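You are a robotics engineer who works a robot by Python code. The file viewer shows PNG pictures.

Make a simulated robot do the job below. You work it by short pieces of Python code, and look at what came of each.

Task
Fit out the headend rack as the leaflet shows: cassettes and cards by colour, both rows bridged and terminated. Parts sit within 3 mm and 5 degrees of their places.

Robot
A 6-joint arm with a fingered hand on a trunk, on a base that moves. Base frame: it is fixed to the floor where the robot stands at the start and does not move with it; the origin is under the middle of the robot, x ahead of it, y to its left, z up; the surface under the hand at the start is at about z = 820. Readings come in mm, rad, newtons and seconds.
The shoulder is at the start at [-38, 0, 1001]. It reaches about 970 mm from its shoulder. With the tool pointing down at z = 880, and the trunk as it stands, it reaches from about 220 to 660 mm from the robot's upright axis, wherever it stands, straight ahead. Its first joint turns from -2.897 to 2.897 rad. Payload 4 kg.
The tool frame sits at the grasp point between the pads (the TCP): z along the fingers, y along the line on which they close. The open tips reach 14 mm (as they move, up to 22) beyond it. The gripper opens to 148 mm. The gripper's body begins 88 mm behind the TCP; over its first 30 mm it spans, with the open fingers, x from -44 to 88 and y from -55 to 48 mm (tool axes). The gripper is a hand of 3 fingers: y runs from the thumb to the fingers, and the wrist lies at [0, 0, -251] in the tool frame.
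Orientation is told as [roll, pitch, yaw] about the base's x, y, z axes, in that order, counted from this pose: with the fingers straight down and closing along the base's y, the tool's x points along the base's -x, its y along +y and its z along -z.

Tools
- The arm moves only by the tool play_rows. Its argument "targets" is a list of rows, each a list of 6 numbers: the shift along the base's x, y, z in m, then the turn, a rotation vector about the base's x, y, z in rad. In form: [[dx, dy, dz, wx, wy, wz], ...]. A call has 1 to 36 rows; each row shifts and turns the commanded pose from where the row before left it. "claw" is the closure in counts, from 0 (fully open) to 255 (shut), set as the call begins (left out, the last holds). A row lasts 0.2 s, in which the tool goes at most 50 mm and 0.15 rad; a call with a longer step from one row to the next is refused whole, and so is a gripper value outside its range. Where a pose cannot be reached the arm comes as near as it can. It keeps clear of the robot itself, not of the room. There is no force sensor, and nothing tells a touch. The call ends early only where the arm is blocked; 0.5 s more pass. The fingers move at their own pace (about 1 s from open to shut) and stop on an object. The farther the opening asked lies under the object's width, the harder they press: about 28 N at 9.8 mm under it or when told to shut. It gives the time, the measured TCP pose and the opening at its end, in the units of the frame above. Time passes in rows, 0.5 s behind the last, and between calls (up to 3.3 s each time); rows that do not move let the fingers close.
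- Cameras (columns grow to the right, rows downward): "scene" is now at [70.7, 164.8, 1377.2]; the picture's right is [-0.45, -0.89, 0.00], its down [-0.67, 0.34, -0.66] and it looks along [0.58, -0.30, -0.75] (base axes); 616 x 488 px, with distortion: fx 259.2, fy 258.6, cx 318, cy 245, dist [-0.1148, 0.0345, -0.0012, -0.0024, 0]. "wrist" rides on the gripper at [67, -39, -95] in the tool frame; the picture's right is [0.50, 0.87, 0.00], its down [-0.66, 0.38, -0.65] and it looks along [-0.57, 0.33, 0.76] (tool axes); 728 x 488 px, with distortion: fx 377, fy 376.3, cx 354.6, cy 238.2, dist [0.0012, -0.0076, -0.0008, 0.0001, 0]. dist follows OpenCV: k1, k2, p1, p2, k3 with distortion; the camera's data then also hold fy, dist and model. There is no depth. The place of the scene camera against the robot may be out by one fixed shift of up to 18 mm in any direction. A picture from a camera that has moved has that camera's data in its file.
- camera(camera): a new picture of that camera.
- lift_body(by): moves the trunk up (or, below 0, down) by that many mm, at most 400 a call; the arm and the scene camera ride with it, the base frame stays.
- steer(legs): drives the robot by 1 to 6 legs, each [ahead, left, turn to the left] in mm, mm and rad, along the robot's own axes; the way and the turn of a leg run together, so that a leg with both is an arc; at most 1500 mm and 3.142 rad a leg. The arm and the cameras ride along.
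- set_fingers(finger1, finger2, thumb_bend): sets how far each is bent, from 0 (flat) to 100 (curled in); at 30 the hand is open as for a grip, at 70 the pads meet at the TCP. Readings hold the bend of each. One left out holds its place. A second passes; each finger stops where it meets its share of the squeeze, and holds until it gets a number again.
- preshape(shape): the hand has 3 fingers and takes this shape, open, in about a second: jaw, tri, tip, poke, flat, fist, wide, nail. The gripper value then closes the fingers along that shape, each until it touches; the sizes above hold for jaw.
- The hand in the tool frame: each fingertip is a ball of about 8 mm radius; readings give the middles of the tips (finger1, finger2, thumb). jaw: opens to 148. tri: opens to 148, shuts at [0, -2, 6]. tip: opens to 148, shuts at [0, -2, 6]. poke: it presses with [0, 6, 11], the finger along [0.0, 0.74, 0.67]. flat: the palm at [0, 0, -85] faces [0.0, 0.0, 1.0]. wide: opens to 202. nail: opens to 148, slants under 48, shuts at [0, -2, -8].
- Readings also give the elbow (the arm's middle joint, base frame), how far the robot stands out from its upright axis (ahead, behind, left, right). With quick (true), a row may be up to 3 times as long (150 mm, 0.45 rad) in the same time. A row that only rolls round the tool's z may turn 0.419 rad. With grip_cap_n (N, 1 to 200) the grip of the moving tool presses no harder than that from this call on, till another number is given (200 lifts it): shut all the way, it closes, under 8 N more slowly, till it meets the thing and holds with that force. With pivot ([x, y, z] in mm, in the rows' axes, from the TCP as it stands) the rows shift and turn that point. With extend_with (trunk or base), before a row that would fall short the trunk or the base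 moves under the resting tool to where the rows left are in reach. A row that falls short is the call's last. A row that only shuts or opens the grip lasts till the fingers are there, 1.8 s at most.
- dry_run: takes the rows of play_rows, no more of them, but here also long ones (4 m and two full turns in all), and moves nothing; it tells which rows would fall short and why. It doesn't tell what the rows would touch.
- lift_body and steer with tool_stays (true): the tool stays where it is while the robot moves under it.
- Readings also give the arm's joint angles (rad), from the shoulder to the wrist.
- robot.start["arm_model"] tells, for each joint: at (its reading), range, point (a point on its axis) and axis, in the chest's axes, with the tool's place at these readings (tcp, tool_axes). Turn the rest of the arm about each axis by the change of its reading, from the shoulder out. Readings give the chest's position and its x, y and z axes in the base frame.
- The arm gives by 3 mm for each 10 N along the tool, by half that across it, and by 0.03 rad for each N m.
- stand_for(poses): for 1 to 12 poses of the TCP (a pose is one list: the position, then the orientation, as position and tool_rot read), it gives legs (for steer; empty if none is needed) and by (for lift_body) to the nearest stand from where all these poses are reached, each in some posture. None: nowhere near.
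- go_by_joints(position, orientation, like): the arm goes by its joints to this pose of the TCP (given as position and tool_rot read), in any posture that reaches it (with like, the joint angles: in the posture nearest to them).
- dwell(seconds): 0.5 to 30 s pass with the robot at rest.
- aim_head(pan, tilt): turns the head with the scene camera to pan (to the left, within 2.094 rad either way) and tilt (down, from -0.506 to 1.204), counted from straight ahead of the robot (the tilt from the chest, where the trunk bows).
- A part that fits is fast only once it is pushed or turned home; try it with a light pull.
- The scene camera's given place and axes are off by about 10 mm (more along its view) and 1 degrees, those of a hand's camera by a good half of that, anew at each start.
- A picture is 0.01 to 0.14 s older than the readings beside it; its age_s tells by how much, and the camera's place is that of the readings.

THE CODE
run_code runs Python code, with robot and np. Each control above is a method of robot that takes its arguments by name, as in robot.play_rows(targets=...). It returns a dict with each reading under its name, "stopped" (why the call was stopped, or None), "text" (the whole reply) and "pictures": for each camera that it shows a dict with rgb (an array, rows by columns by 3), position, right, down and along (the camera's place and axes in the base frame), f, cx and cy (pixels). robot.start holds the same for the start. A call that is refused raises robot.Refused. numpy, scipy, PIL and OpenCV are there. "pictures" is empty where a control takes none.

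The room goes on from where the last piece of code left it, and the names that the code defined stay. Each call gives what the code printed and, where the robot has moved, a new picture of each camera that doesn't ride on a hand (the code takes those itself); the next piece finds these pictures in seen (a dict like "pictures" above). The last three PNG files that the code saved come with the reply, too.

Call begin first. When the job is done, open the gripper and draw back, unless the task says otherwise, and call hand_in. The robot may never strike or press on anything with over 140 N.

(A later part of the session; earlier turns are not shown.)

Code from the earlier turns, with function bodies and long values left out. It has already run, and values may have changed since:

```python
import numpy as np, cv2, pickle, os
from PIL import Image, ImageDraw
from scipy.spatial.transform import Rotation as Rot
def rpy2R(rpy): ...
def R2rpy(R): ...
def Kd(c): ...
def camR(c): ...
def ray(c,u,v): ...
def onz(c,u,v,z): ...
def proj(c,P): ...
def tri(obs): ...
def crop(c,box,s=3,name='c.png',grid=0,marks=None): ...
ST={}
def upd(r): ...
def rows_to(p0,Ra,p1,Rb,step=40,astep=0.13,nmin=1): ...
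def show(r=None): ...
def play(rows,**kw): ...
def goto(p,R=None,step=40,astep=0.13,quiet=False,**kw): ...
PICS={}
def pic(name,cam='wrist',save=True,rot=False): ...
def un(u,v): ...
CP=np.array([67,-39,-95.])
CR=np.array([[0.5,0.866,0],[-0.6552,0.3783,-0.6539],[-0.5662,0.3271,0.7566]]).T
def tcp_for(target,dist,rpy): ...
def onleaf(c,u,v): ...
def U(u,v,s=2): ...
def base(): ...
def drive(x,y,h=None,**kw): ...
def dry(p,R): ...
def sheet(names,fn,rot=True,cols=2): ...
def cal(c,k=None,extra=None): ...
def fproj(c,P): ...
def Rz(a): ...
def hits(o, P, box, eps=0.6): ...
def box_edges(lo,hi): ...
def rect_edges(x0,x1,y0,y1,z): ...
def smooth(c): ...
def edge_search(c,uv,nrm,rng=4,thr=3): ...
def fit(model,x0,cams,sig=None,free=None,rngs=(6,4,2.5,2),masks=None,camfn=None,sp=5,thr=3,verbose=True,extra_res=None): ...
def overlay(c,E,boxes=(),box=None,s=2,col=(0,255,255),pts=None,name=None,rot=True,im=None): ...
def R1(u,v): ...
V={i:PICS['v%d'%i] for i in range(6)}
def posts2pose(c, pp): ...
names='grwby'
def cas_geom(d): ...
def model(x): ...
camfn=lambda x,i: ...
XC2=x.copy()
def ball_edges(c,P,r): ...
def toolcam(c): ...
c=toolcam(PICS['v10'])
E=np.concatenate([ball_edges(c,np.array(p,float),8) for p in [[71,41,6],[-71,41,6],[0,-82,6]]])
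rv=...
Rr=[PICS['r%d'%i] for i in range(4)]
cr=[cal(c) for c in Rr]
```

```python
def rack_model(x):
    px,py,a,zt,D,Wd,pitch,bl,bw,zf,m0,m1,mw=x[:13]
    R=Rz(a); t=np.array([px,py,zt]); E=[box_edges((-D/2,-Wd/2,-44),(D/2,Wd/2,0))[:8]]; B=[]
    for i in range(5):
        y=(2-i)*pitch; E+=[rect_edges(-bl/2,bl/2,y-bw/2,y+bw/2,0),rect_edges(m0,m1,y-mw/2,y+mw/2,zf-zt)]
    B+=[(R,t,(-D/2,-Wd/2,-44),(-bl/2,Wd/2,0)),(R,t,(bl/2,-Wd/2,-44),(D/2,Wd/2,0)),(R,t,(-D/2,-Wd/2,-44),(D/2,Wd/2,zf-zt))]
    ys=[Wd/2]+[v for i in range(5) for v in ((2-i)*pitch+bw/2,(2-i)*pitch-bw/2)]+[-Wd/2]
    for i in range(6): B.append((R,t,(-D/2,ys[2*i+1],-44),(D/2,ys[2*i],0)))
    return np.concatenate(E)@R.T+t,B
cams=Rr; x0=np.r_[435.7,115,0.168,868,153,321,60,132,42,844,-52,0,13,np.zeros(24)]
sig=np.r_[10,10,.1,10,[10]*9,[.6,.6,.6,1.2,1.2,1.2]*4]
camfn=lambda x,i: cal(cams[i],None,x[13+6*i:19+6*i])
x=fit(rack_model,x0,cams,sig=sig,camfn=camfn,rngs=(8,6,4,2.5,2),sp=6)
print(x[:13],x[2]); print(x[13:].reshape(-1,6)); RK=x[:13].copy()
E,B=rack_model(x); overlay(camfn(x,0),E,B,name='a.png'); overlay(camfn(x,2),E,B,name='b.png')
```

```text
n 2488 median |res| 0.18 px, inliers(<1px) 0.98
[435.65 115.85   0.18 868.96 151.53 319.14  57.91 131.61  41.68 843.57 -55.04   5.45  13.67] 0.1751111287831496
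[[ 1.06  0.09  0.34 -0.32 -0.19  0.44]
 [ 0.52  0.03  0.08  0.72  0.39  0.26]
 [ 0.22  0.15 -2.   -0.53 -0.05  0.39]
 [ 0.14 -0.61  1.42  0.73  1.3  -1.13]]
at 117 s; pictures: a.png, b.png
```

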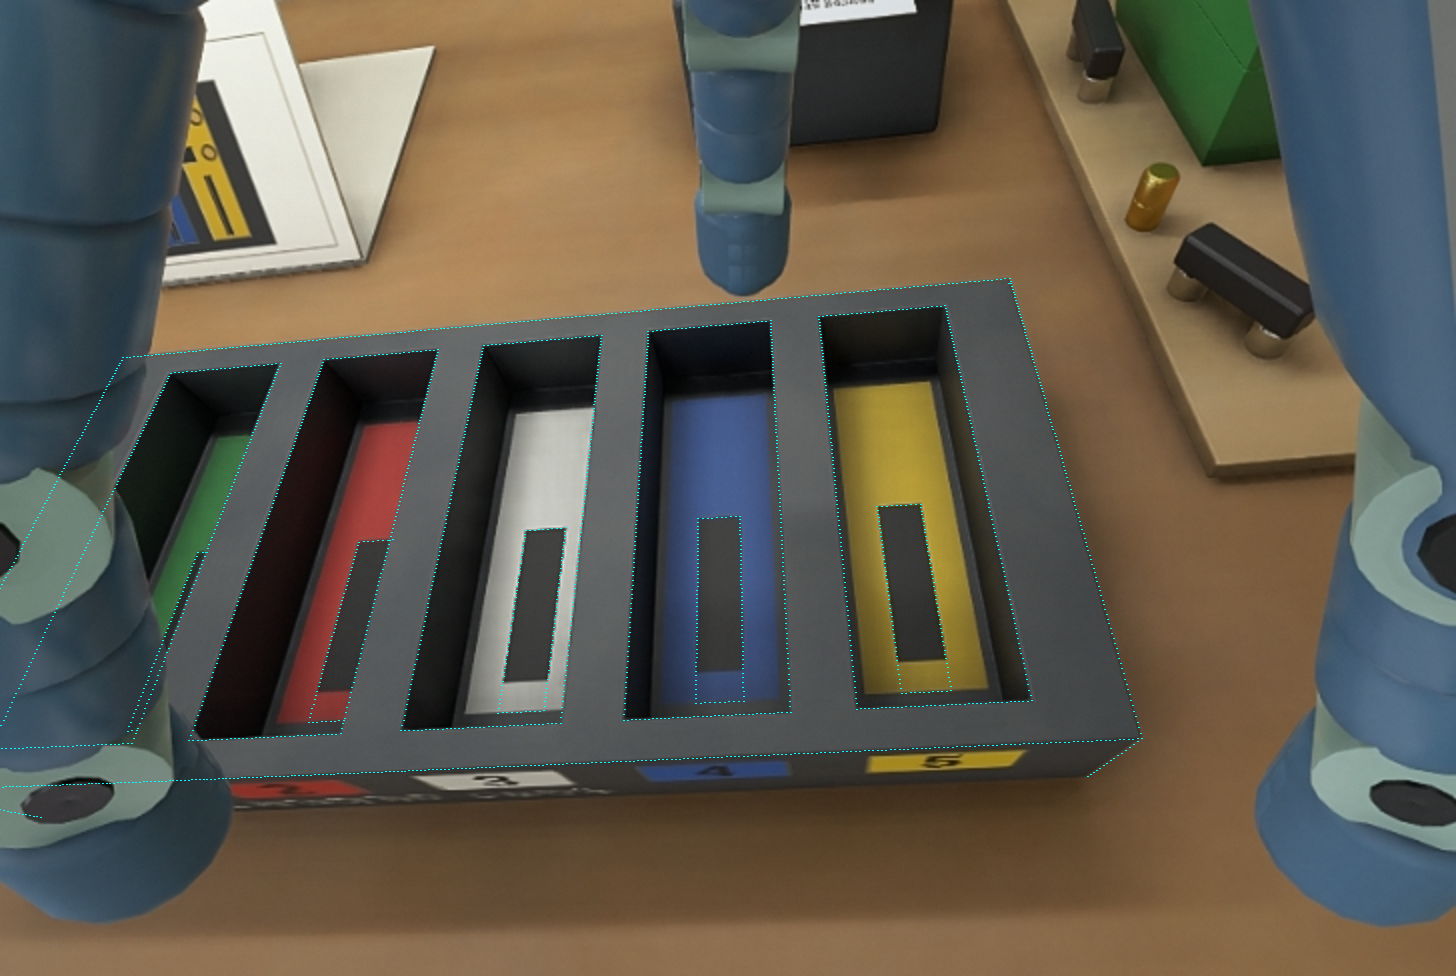

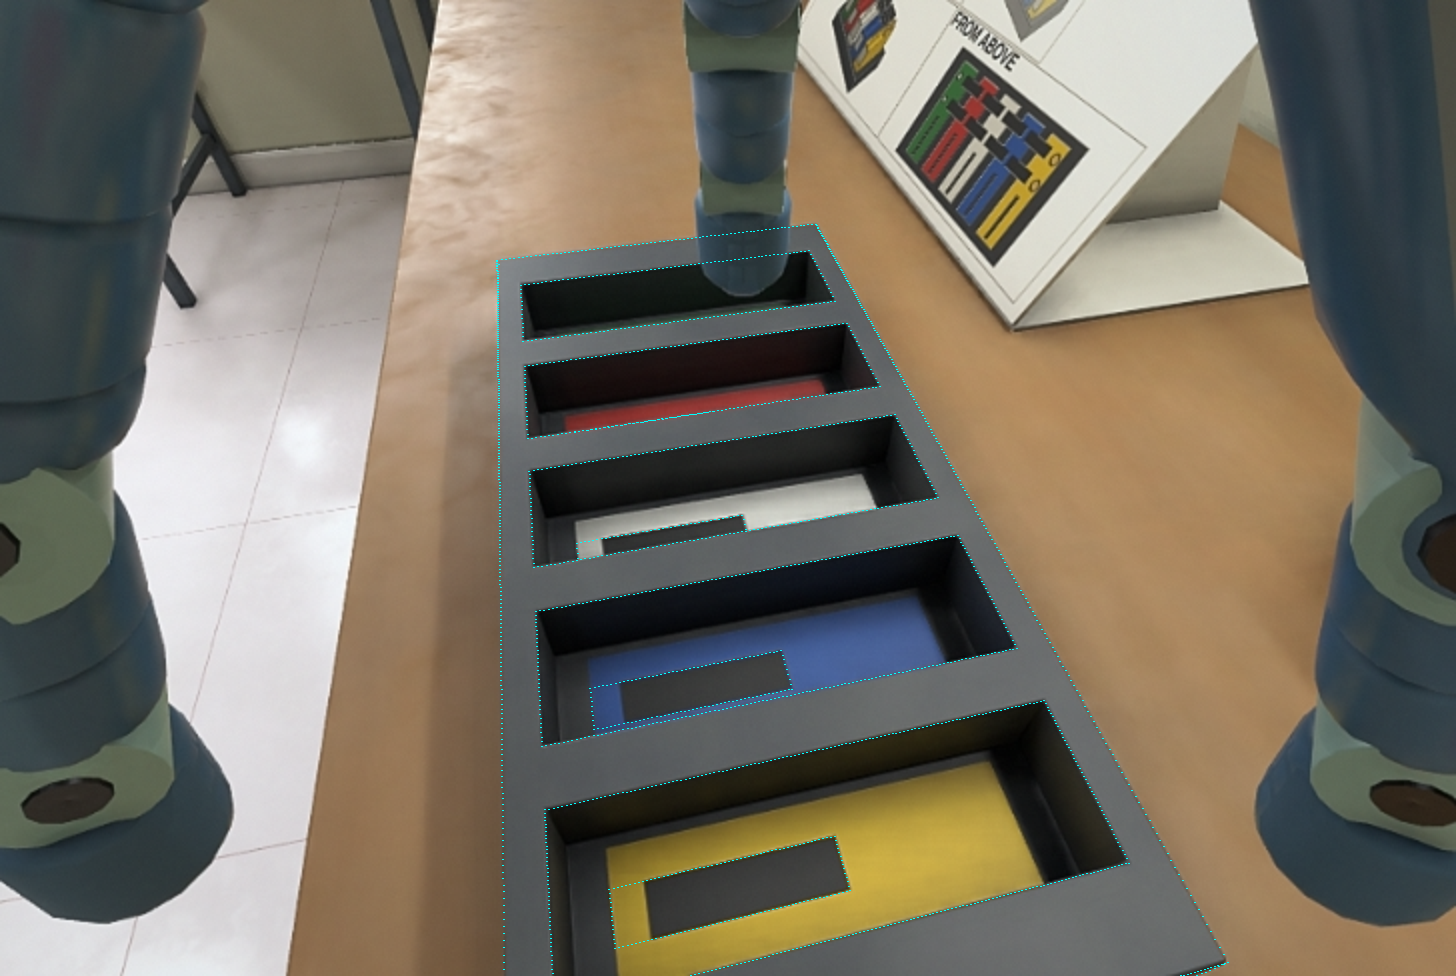

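```python
def edge_model(x):
    u0,a,z=x[:3]; R=Rz(a); t=np.array([335.6,-219,z])
    return np.array([[(u0,-400,0),(u0,0,0)],[(u0,0,0),(u0,400,0)],[(u0,400,0),(u0,900,0)]],float)@R.T+t,[]
cams=[PICS[k] for k in ['r2','r3','e1']]
x=fit(edge_model,[0,0.168,824],cams,sig=np.array([20,.05,0.01]),rngs=(12,8,4,2)); print(x,x[1])
def tray_model(x):
    px,py,a,z,D,Wd=x[:6]; return rect_edges(-D/2,D/2,-Wd/2,Wd/2,0)@Rz(a).T+[px,py,z],model(XC2)[1]
print(tri([(cal(V[9]),*R1(868-728,395)),(cal(V[11]),*R1(939-728,709-488)),(cal(V[7]),*R1(282,416))]))
print(tri([(cal(V[9]),*R1(945-728,63)),(cal(V[0]),*R1(252,179))]))
print(tri([(cal(V[9]),*R1(1337-728,398)),(cal(V[4]),*R1(655,339))]))
print('rack foot',tri([(cal(Rr[0]),*R1(545,388)),(cal(PICS['e1']),503,218)]))
overlay(cal(cams[0]),edge_model(x)[0],name='a.png',s=1.5)
```

```text
n 207 median |res| 0.30 px, inliers(<1px) 0.86
[ 11.67   0.17 824.  ] 0.16825741767099445
(array([ 495.43, -100.9 ,  822.54]), [array([-0. ,  0.3]), array([0.1, 0.4]), array([-0.5, -0.3])])
(array([814.85, -36.05, 830.37]), [array([ 0.2, -0.4]), array([-0.1,  0.3])])
(array([ 583.98, -537.33,  824.76]), [array([-1.1, -1.3]), array([2.3, 0.7])])
rack foot (array([388.02, -55.71, 827.52]), [array([ 0. , -0.1]), array([-0. ,  0.1])])
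at 117 s; pictures: a.png
```

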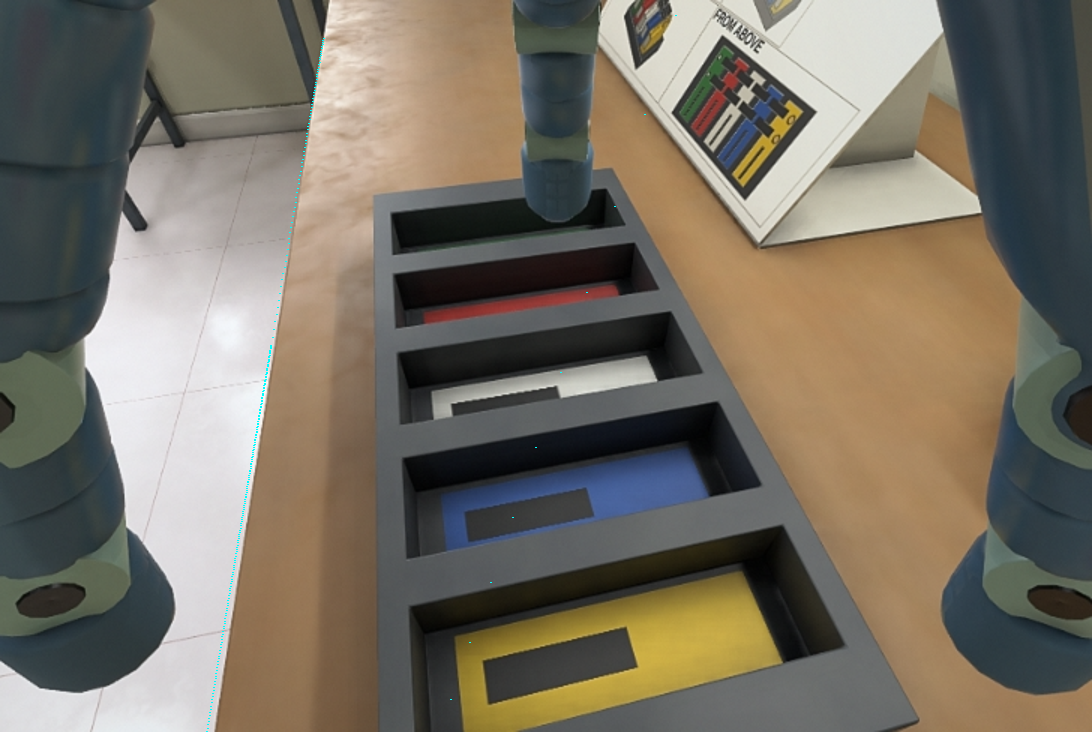

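```python
TA=0.168
def uv2xy(u,v): return np.array([335.6,-219])+Rz(TA)[:2,:2]@[u,v]
def xy2uv(p): return Rz(TA)[:2,:2].T@(np.array(p[:2])-[335.6,-219])
goto([430,60,1030],[0,0,-1.2]); goto([470,-130,1030],[0,0,-0.8])
r=upd(robot.lift_body(by=55)); print(r['text'])
goto([470,-130,1030],[0,0,-0.8])
r=drive(*uv2xy(-262,60)); print(xy2uv(base()))
CAS={k:np.r_[XC2[13+3*i:16+3*i]] for i,k in enumerate(names)}; print(CAS)
for z in (1000,925,1035): print(dry([717,-124,z],[0,0,0.2]))
```

```text
t 118.7 p [429.8, 62.5, 1030.9] rot [0.003, 0.001, -1.193] w 147.6 bend [30.0, 30.0, 30.0] q [-0.464, 0.304, 0.0, 1.649, -0.077, 1.051, 0.293]
t 120.2 p [470.8, -132.9, 1029.5] rot [0.0, 0.007, -0.802] w 147.6 bend [30.0, 30.0, 30.0] q [-0.037, 0.194, 0.0, 1.801, 0.0, 0.995, -0.557]
time_s: 121.5
position: [469.0, -129.2, 1082.8]
tool_rot: [-0.001, 0.003, -0.804]
width: 147.6
shape: jaw
bend: [30.0, 30.0, 30.0]
fingertips: [[70.5, 41.3, 6.1], [-70.0, 40.3, 5.5], [0.1, -82.4, 6.4]]
joint angles: [-0.045, 0.22, 0.0, 1.871, -0.002, 0.962, -0.55]
elbow: [175.7, -196.5, 1499.8]
trunk travel left (down, up): [-305.0, 12.0]
robot x, y, heading: [36.9, -228.4, 0.173]
stands out: [525.0, 260.0, 358.0, 260.0]
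chest position: [-5.5, -233.8, 1159.0]
chest axes: [[0.9808, 0.1721, -0.0921], [-0.1728, 0.985, -0.0001], [0.0907, 0.016, 0.9958]]
head pan, tilt: [-0.469, 0.853]
t 122.4 p [470.6, -132.6, 1031.8] rot [-0.003, 0.006, -0.802] w 147.6 bend [30.0, 30.0, 30.0] q [-0.038, 0.295, 0.0, 1.927, 0.0, 0.833, -0.557]
base [70.7, -203.4, 0.176] stands [527.0, 260.0, 357.0, 260.0]
[-258.56   59.67]
{'g': array([ 717.33, -124.2 ,   -2.94]), 'r': array([ 605.49, -222.74,    0.31]), 'w': array([ 681.69, -316.07,    1.77]), 'b': array([ 782.44, -301.18,    1.79]), 'y': array([ 772.8 , -444.25,   -2.94])}
every row is in reach
fingertips at the last pose, as now bent (base frame): [[640.0, -97.0, 993.0], [779.0, -69.0, 994.0], [734.0, -203.0, 994.0]]
every row is in reach
fingertips at the last pose, as now bent (base frame): [[640.0, -97.0, 918.0], [779.0, -69.0, 919.0], [734.0, -203.0, 919.0]]
every row is in reach
fingertips at the last pose, as now bent (base frame): [[640.0, -97.0, 1028.0], [779.0, -69.0, 1029.0], [734.0, -203.0, 1029.0]]
at 124 s; pictures: scene
```

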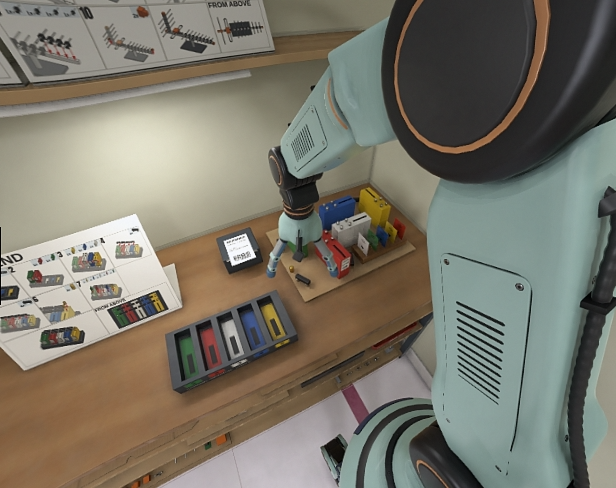

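```python
def settle(n=2,**kw): return play([[0]*6]*n,**kw)
for cl in (100,150,225):
    settle(4,claw=cl); settle(2); c=pic('fo%d'%cl,save=False); print(cl,ST['r']['width'],c['tips'])
sheet(['v0','fo100','fo150','fo225'],'a.png',rot=False)
```

```text
100 90.8 [[46.3, 25.6, 6.0], [-44.5, 27.1, 5.0], [-0.9, -53.3, 6.4]]
150 61.8 [[32.9, 18.5, 6.0], [-33.6, 19.6, 5.2], [-0.5, -38.1, 6.3]]
225 16.1 [[13.5, 8.2, 5.9], [-14.3, 9.1, 6.2], [-0.1, -17.2, 6.5]]
at 132 s; pictures: scene, a.png
```

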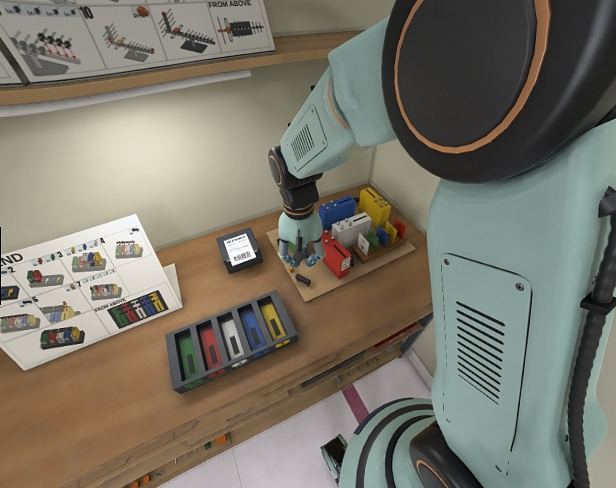

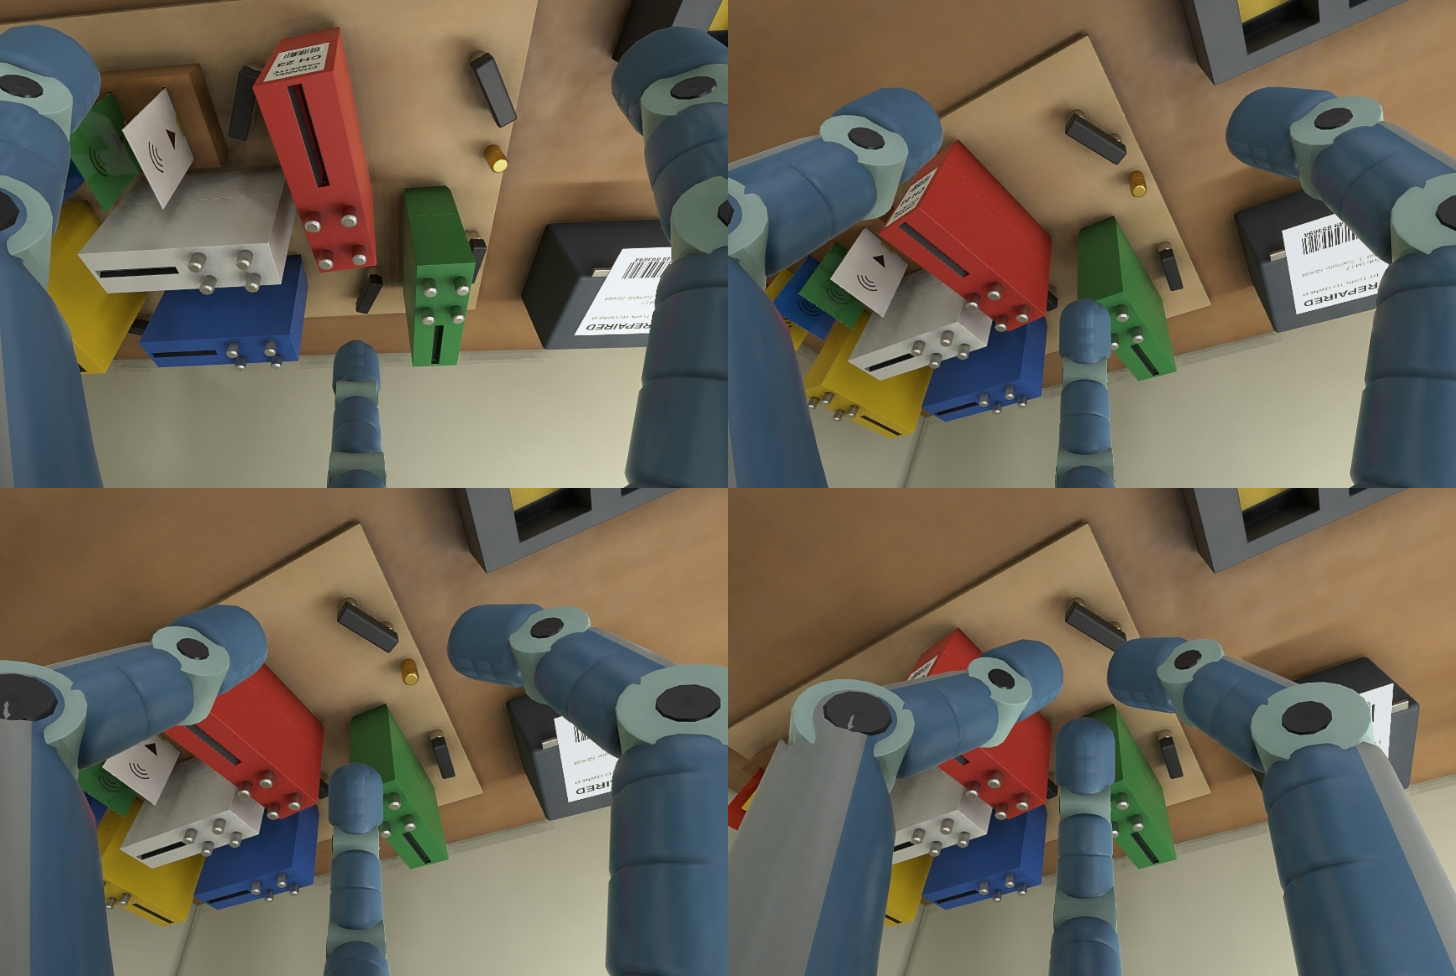

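```python
tc=toolcam(PICS['v0'])
DIRS=np.array([[0.866,0.5,0],[-0.866,0.5,0],[0,-1,0]])
def onfinger(u,v,i):
    d=DIRS[i]; nrm=np.cross(d,[0,0,1]); nrm*=np.sign(nrm@tc['position'])
    rr=ray(tc,u,v); P=tc['position']+rr*(10-tc['position']@nrm)/(rr@nrm); return np.round([P@d,P[2]],1)
for nme,r_,pts in [('open',82,[(694,88,0),(20,86,2)]),('100',53,[(1333-728,118,0),(864-728,138,2),(1450-728,212,0)]),('150',38,[(546,628-488,0),(192,648-488,2),(687,702-488,0),(25,697-488,2)]),('200',23,[(486,162,0),(243,180,2),(630,222,0),(88,215,2)]),('225',16.5,[(1187-728,659-488,0),(1002-728,679-488,2),(1306-728,717-488,0),(857-728,713-488,2)]),('nail200',22,[(504,657-488,0),(201,650-488,2),(695,701-488,0),(32,698-488,2)])]:
    print(nme,r_,[onfinger(*p) for p in pts])
```

```text
open 82 [array([ 76.1, -19. ]), array([ 77. , -20.3])]
100 53 [array([ 62.1, -16.3]), array([ 57. , -20.5]), array([ 62.5, -47.9])]
150 38 [array([ 51.1, -14.9]), array([ 46.4, -19.6]), array([ 59.2, -46.2]), array([ 61.1, -46.6])]
200 23 [array([ 38.5, -13.2]), array([ 35.6, -18.7]), array([ 52.8, -44. ]), array([ 54.4, -43.6])]
225 16.5 [array([ 32.4, -12.1]), array([ 28.5, -17.7]), array([ 46.2, -41.7]), array([ 48.9, -42.6])]
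nail200 22 [array([ 41. , -18.4]), array([ 44.7, -19. ]), array([ 60. , -46.5]), array([ 60.4, -46.3])]
at 132 s; pictures: none, as the robot has not moved
```

```python
lib4 = r'''
_rs=[16.5,23,38,53,82]
_J={0:([32.4,38.5,51.1,62.1,76.1],[-12.1,-13.2,-14.9,-16.3,-19],[46.2,52.8,59.2,62.5,58],[-41.7,-44,-46.2,-47.9,-47]),
    2:([28.5,35.6,46.4,57,77],[-17.7,-18.7,-19.6,-20.5,-20.3],[48.9,54.4,61.1,64,60],[-42.6,-43.6,-46.6,-48,-47])}
_J[1]=_J[0]
def chains(tips):
    out=[]
    for i,t in enumerate(np.array(tips,float)):
        r=t@DIRS[i]; a,b,c,d=[np.interp(r,_rs,v) for v in _J[i]]
        if r<16.5: a-=16.5-r; c-=(16.5-r)*0.8
        out.append(np.array([DIRS[i]*r+[0,0,t[2]-2],DIRS[i]*a+[0,0,b],DIRS[i]*c+[0,0,d],DIRS[i]*33+[0,0,-92]]))
    return out
def fmask(tips,grow=0):
    m=np.zeros((488,728),np.uint8); tc=toolcam(PICS['v0'])
    for ch in chains(tips):
        for k,(r0,r1) in enumerate([(10,13),(13,14),(14,15)]):
            for s in np.linspace(0,1,14):
                P=ch[k]*(1-s)+ch[k+1]*s; E=ball_edges(tc,P,r0*(1-s)+r1*s+grow)[:,0]
                if ((E-tc['position'])@tc['along']).min()<8: continue
                c2=dict(tc); c2['dist']=np.zeros(5)
                cv2.fillConvexPoly(m,np.clip(fproj(c2,E),-3000,3000).round().astype(np.int32),1)
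    return m
def shot(name):
    c=pic(name,save=False); c['mask']=fmask(c['tips'],0.5); return c
CD=np.array([130,40,100,-61.8,-4,7.])
CE,CB=cas_geom(CD)
def cas_at(R,t):
    B=[(R,t,*CB)]+[(R,t,(X-6,Y-6,-1),(X+6,Y+6,11)) for X in (48,16) for Y in (-11.5,11.5)]
    return CE@R.T+t,B
def join(ms): return np.concatenate([m[0] for m in ms]),[b for m in ms for b in m[1]]
def fit_cas(k,cams,others='',**kw):
    ob=[b for o in others for b in cas_at(Rz(CAS[o][2]),np.r_[CAS[o][:2],ZC])[1]]
    def m(x):
        E,B=cas_at(Rz(x[2]),np.r_[x[:2],x[3]]); return E,B+ob
    x=fit(m,np.r_[CAS[k],ZC],cams,sig=np.array([10,10,.1,5]),**kw); return x,m
ZC=930.4
'''
open('lib4.py','w').write(lib4); exec(lib4)
settle(1,claw=85)
goto([640,-125,1020],[0,0,0.2]); c1=shot('g0')
goto([712,-115,1000],[0,0,0.2]); c2=shot('g1')
for cs in ([c1],[c2],[c1,c2]):
    x,m=fit_cas('g',cs,'rwb'); print(x,x[2])
E,B=m(x); im=overlay(cal(c2),E,B,s=1.5,rot=False)
mk=np.array(Image.fromarray(c2['mask']*255).resize(im.size)); a=np.array(im); a[cv2.Canny(mk,50,100)>0]=(255,0,0); Image.fromarray(a).rotate(180).save('a.png')
```

```text
t 134.5 p [638.5, -126.1, 1016.8] rot [0.001, 0.004, 0.203] w 97.7 bend [43.0, 43.0, 44.0] q [0.044, 0.62, 0.0, 1.4, 0.007, 1.033, -1.646]
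t 135.4 p [712.6, -114.6, 1003.1] rot [-0.004, -0.002, 0.202] w 97.7 bend [43.0, 43.0, 44.0] q [0.038, 0.857, 0.0, 0.988, 0.0, 1.201, -1.635]
n 161 median |res| 0.24 px, inliers(<1px) 0.86
[ 718.49 -123.84   -2.94  929.6 ] -2.9405802424753555
n 170 median |res| 0.18 px, inliers(<1px) 0.94
[ 720.71 -123.34   -2.94  927.91] -2.9405958345312575
n 331 median |res| 0.35 px, inliers(<1px) 0.90
[ 718.7  -124.06   -2.94  929.35] -2.938621840979763
at 135 s; pictures: scene, a.png
```

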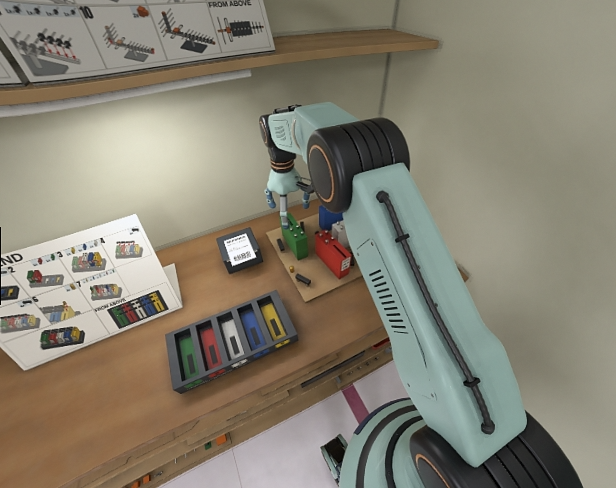

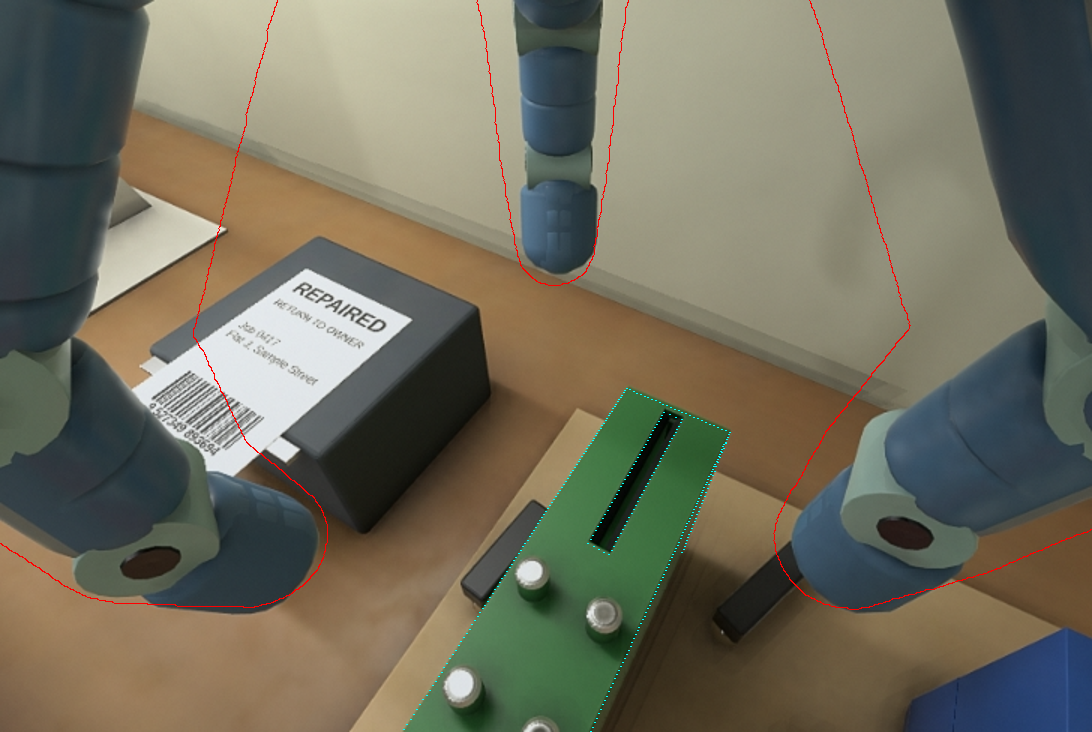

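```python
lib4=lib4.replace('[(10,13),(13,14),(14,15)]','[(10.5,12),(12,12.5),(12.5,12.5)]'); open('lib4.py','w').write(lib4); exec(lib4)
def move(p,R=None,step=25,astep=0.13,quiet=False,n=2,**kw):
    if R is None: R=ST['R']
    R=np.array(R,float); R=rpy2R(R) if R.shape==(3,) else R
    r=play(rows_to(ST['p'],ST['R'],p,R,step,astep)+[[0]*6]*n,**kw)
    if not quiet: show()
    return r
def rel(d,w=(0,0,0),step=10,n=2,quiet=False,**kw):
    k=int(max(1,np.ceil(np.linalg.norm(d)/step),np.ceil(np.linalg.norm(w)/0.1)))
    r=play([list(np.array(d)/k/1000)+list(np.array(w)/k)]*k+[[0]*6]*n,**kw)
    if not quiet: show()
    return r
CAS['g']=np.array([718.7,-124.0,-2.94])
yaw=0.202; P=np.r_[CAS['g'][:2],922]+Rz(yaw)@[0,9.3,0]
move(P+[0,0,35],[0,0,yaw]); move(P,[0,0,yaw],step=12)
c=shot('g2')
r=settle(1,claw=255); r=settle(2); show(); print(r['fingertips'])
c=shot('g3')
rel([0,0,12],step=4); print(ST['r']['fingertips'])
c=shot('g4')
sheet(['g2','g3','g4'],'a.png')
```

```text
t 136.3 p [717.2, -114.1, 957.6] rot [0.006, -0.004, 0.2] w 97.7 bend [43.0, 43.0, 44.0] q [0.044, 0.918, 0.0, 1.005, 0.01, 1.119, -1.644]
t 137.4 p [717.0, -113.5, 919.5] rot [-0.003, -0.003, 0.2] w 97.7 bend [43.0, 43.0, 44.0] q [0.038, 0.97, 0.0, 1.011, 0.002, 1.065, -1.635]
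t 141.4 p [716.2, -113.7, 920.7] rot [-0.001, -0.003, 0.2] w 42.7 bend [69.0, 71.0, 54.0] q [0.038, 0.97, 0.0, 1.011, 0.002, 1.066, -1.637]
[[9.5, 12.0, -0.1], [-3.9, 11.5, 0.8], [-0.5, -38.7, 5.6]]
t 142.9 p [717.2, -115.1, 932.7] rot [-0.001, -0.003, 0.2] w 43.4 bend [69.0, 71.0, 53.0] q [0.04, 0.953, 0.0, 1.004, 0.003, 1.087, -1.637]
[[10.2, 9.6, 0.8], [-2.8, 10.9, 1.5], [-0.2, -38.7, 6.7]]
at 143 s; pictures: scene, a.png
```

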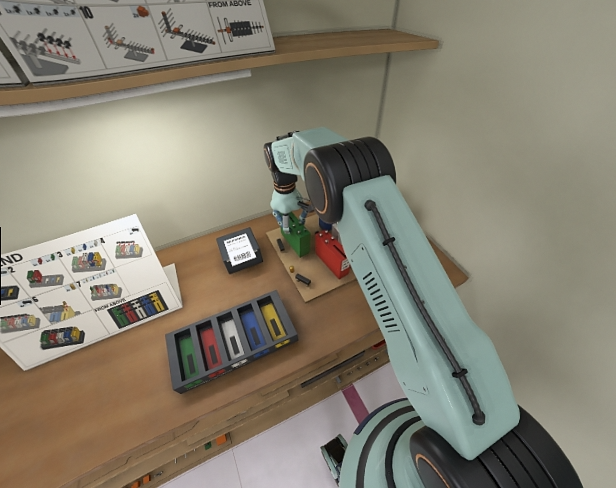

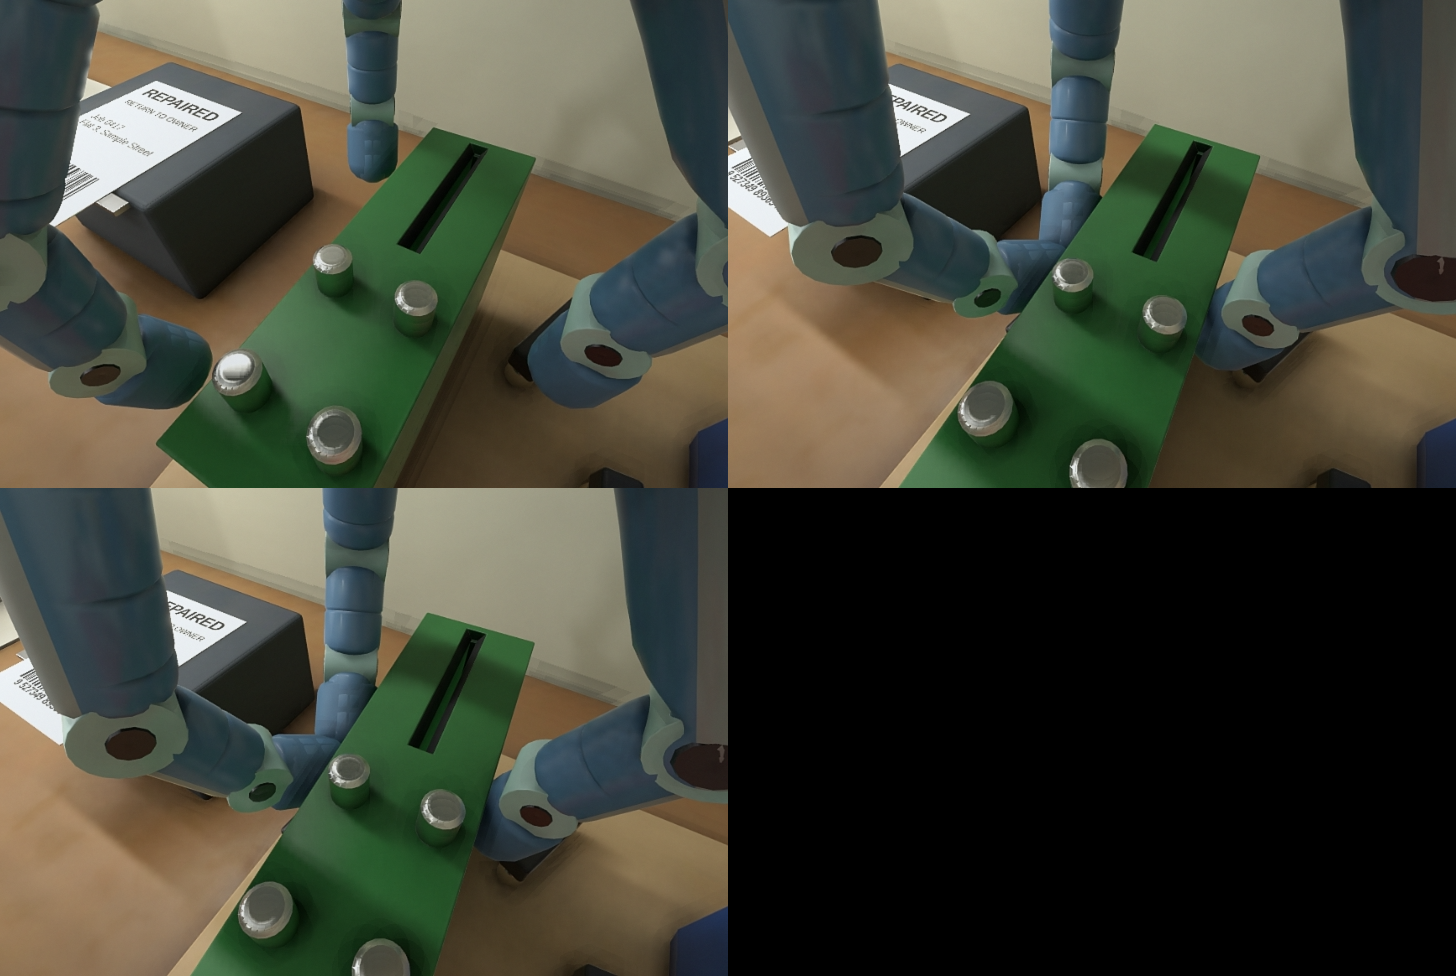

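```python
def T6(x): return Rot.from_rotvec(np.array(x[3:6])).as_matrix(), np.array(x[:3],float)
def handcam(c):
    d=toolcam(c); return d
FLIP=np.diag([1.,-1,-1])   # part X along tool +x, Z up
def fit_hand(c,geom,x0,Rb,sig=(5,5,5,.05,.05,.1),**kw):
    hc=handcam(c)
    def m(x):
        R,t=T6(x); return geom(R@Rb,t)
    x=fit(m,x0,[c],sig=np.array(sig),camfn=lambda x,i:hc,**kw); return x,m,hc
ims=[]
for n,x0 in [('g2',[0,-9.3,-9,0,0,0]),('g3',[0,-12,-9,0,0,0]),('g4',[0,-12,-9,0,0,0])]:
    x,m,hc=fit_hand(PICS[n],cas_at,x0,FLIP,rngs=(16,10,6,3,2)); print(n,x[:3],np.degrees(x[3:]))
    ims.append(np.array(overlay(hc,*m(x),s=1.5,box=(130,0,600,488))))
Image.fromarray(np.hstack(ims[::2])).save('a.png')
```

```text
n 213 median |res| 0.12 px, inliers(<1px) 0.99
g2 [  0.05 -10.83  -9.94] [-0.25 -0.09 -0.08]
n 139 median |res| 0.24 px, inliers(<1px) 0.91
g3 [  2.99 -14.53 -11.83] [ 1.44 -0.63 -4.55]
n 136 median |res| 0.24 px, inliers(<1px) 0.82
g4 [  3.52 -16.07 -11.48] [ 3.09 -1.49 -5.38]
at 143 s; pictures: a.png
```

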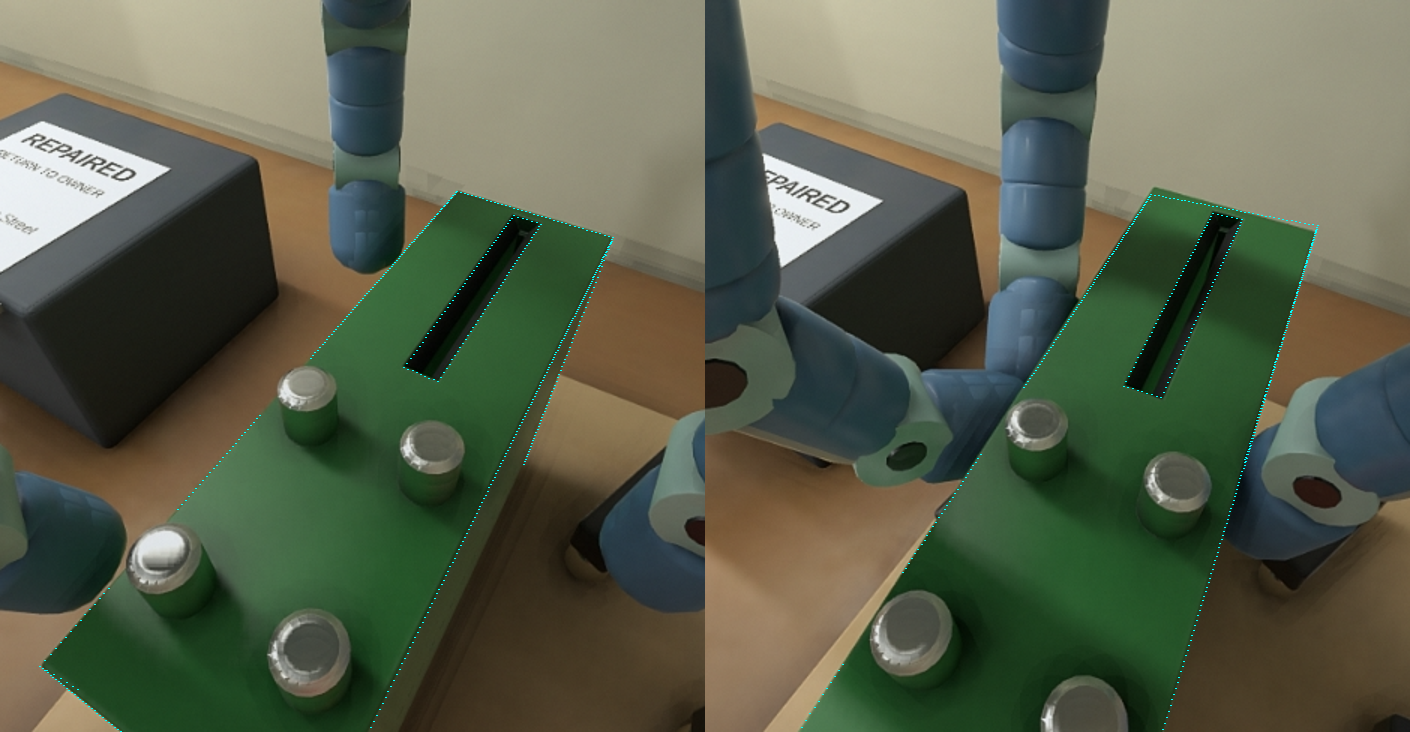

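```python
def circ(cx,cy,z,r,n=12):
    th=np.linspace(0,2*np.pi,n+1); rr=r*(1+0.5*(1/np.cos(np.pi/n)-1)*1.33)
    Q=np.c_[cx+rr*np.cos(th),cy+rr*np.sin(th),np.full(n+1,z)]; return np.stack([Q[:-1],Q[1:]],1)
def posts_E(pp,n=10): return np.concatenate([circ(X,Y,pp[3],pp[4],n) for X in pp[:2] for Y in (-pp[2],pp[2])])
cams=[PICS['g2'],PICS['g1']]; hc=handcam(cams[0])
def m(x):
    R,t=T6(x); R=R@FLIP; E=np.concatenate([CE,posts_E(x[6:11])]); return E@R.T+t,[(R,t,*CB)]
def camfn(x,i):
    if i==0: return hc
    d=dict(hc); d['rgb']=cams[1]['rgb']; R=Rot.from_rotvec(x[14:17]).as_matrix(); d['position']=R@hc['position']+x[11:14]
    for k in ('right','down','along'): d[k]=R@hc[k]
    return d
a,b=cams; d0=a['Rt'].T@(b['tcp']-a['tcp'])
x=fit(m,np.r_[0,-10.8,-9.9,0,0,0,48,16,11.5,9,5,d0,0,0,0],cams,camfn=camfn,sig=np.r_[[3]*3,[.02]*3,[3]*5,[3]*3,[.01]*3],rngs=(8,5,3,2,1.5),sp=3)
print(x[:3],np.degrees(x[3:6]),x[6:11],x[11:14]-d0)
overlay(hc,*m(x),s=3,box=(230,0,580,300),name='a.png'); PP=x[6:11]
```

```text
n 660 median |res| 0.16 px, inliers(<1px) 0.96
[  0.05 -10.83  -9.96] [-0.24 -0.08 -0.09] [47.96 16.02 10.99 10.24  4.7 ] [ 0.13 -0.02 -1.16]
at 143 s; pictures: a.png
```

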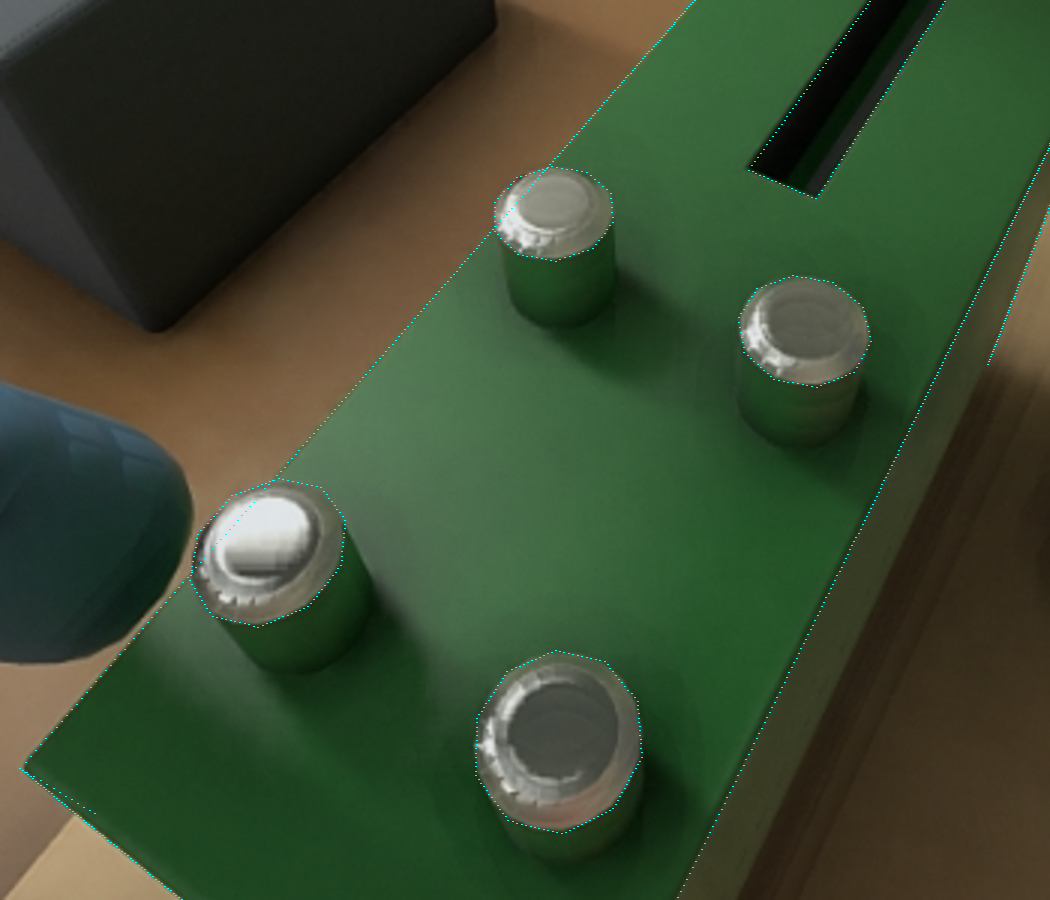

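```python
PE=posts_E([48,16,11,10.2,4.7],12)
def cas_at(R,t,posts=True):
    B=[(R,t,*CB)]+[(R,t,(X-5,Y-5,-1),(X+5,Y+5,9.3)) for X in (48,16) for Y in (-11,11)]
    return (np.concatenate([CE,PE]) if posts else CE)@R.T+t,B
ims=[]
for n,x0 in [('g3',[3,-14.5,-11.8,0.025,-0.01,-0.08]),('g4',[3.5,-16,-11.5,0.05,-0.02,-0.094])]:
    x,m,hc=fit_hand(PICS[n],cas_at,x0,FLIP,rngs=(10,8,6,3,2),sp=3); print(n,x[:3],np.degrees(x[3:]))
    ims.append(np.array(overlay(hc,*m(x),s=1.5,box=(130,0,600,488))))
Image.fromarray(np.hstack(ims)).save('a.png'); XH=x
```

```text
n 273 median |res| 0.17 px, inliers(<1px) 0.96
g3 [  2.53 -14.61 -11.12] [-3.4  -0.87 -4.68]
n 269 median |res| 0.16 px, inliers(<1px) 0.99
g4 [  3.09 -16.19 -10.72] [-2.72 -1.86 -5.58]
at 143 s; pictures: a.png
```

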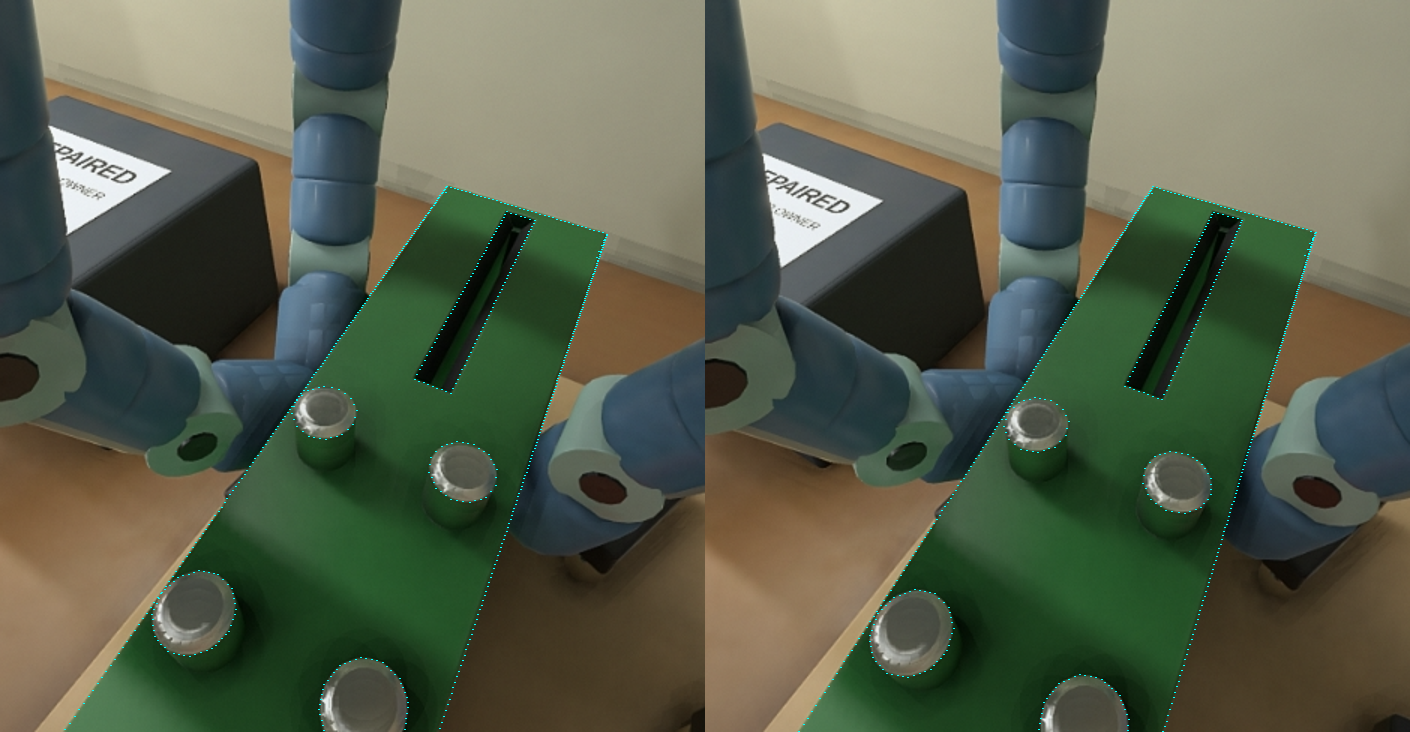

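```python
rel([0,0,45],step=12)
move([640,-115,1005],step=20)
c=shot('g5'); x,m,hc=fit_hand(c,cas_at,XH,FLIP,rngs=(10,6,3,2),sp=3); print(x[:3],np.degrees(x[3:]),c['tips']); XH=x
move([480,20,1005],[0,0,-0.6],step=25)
move([440,120,1005],[0,0,-2.0],step=25,astep=0.1)
move([420,200,1000],[0,0,-2.9],step=25,astep=0.1)
c=shot('g6'); x,m,hc=fit_hand(c,cas_at,XH,FLIP,rngs=(10,6,3,2),sp=3); print(x[:3],np.degrees(x[3:]),c['tips']); XH=x
im=overlay(hc,*m(x),s=2,rot=False); overlay(cal(c),*rack_model(RK),im=im,s=2,name='a.png',col=(255,255,0))
```

```text
t 144.8 p [717.1, -114.0, 977.7] rot [-0.001, -0.003, 0.2] w 43.7 bend [69.0, 71.0, 53.0] q [0.04, 0.899, 0.0, 0.983, 0.003, 1.164, -1.637]
t 146.4 p [640.8, -115.2, 1005.7] rot [-0.001, -0.005, 0.2] w 43.7 bend [69.0, 71.0, 53.0] q [0.024, 0.637, 0.0, 1.405, 0.002, 1.004, -1.621]
n 267 median |res| 0.16 px, inliers(<1px) 0.99
[  3.08 -15.98 -10.94] [-2.21 -1.83 -5.52] [[10.2, 9.6, 0.8], [-2.8, 10.9, 1.5], [-0.2, -38.7, 6.7]]
t 148.8 p [480.3, 17.9, 1005.8] rot [-0.002, 0.007, -0.599] w 43.7 bend [68.0, 71.0, 53.0] q [-0.312, 0.391, 0.0, 1.866, -0.031, 0.801, -0.464]
t 152.3 p [439.1, 122.0, 1002.4] rot [0.002, 0.001, -1.999] w 43.5 bend [68.0, 71.0, 53.0] q [-0.541, 0.45, 0.0, 1.784, -0.068, 0.826, 1.189]
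t 154.9 p [418.7, 200.2, 1000.7] rot [-0.002, -0.003, -2.898] w 43.8 bend [68.0, 71.0, 53.0] q [-0.672, 0.553, 0.0, 1.62, -0.068, 0.897, 2.213]
n 269 median |res| 0.20 px, inliers(<1px) 0.97
[  3.05 -15.71 -10.61] [-1.57 -1.94 -5.29] [[10.2, 9.6, 0.8], [-3.5, 10.6, 2.0], [-0.2, -38.7, 6.7]]
at 155 s; pictures: scene, a.png
```

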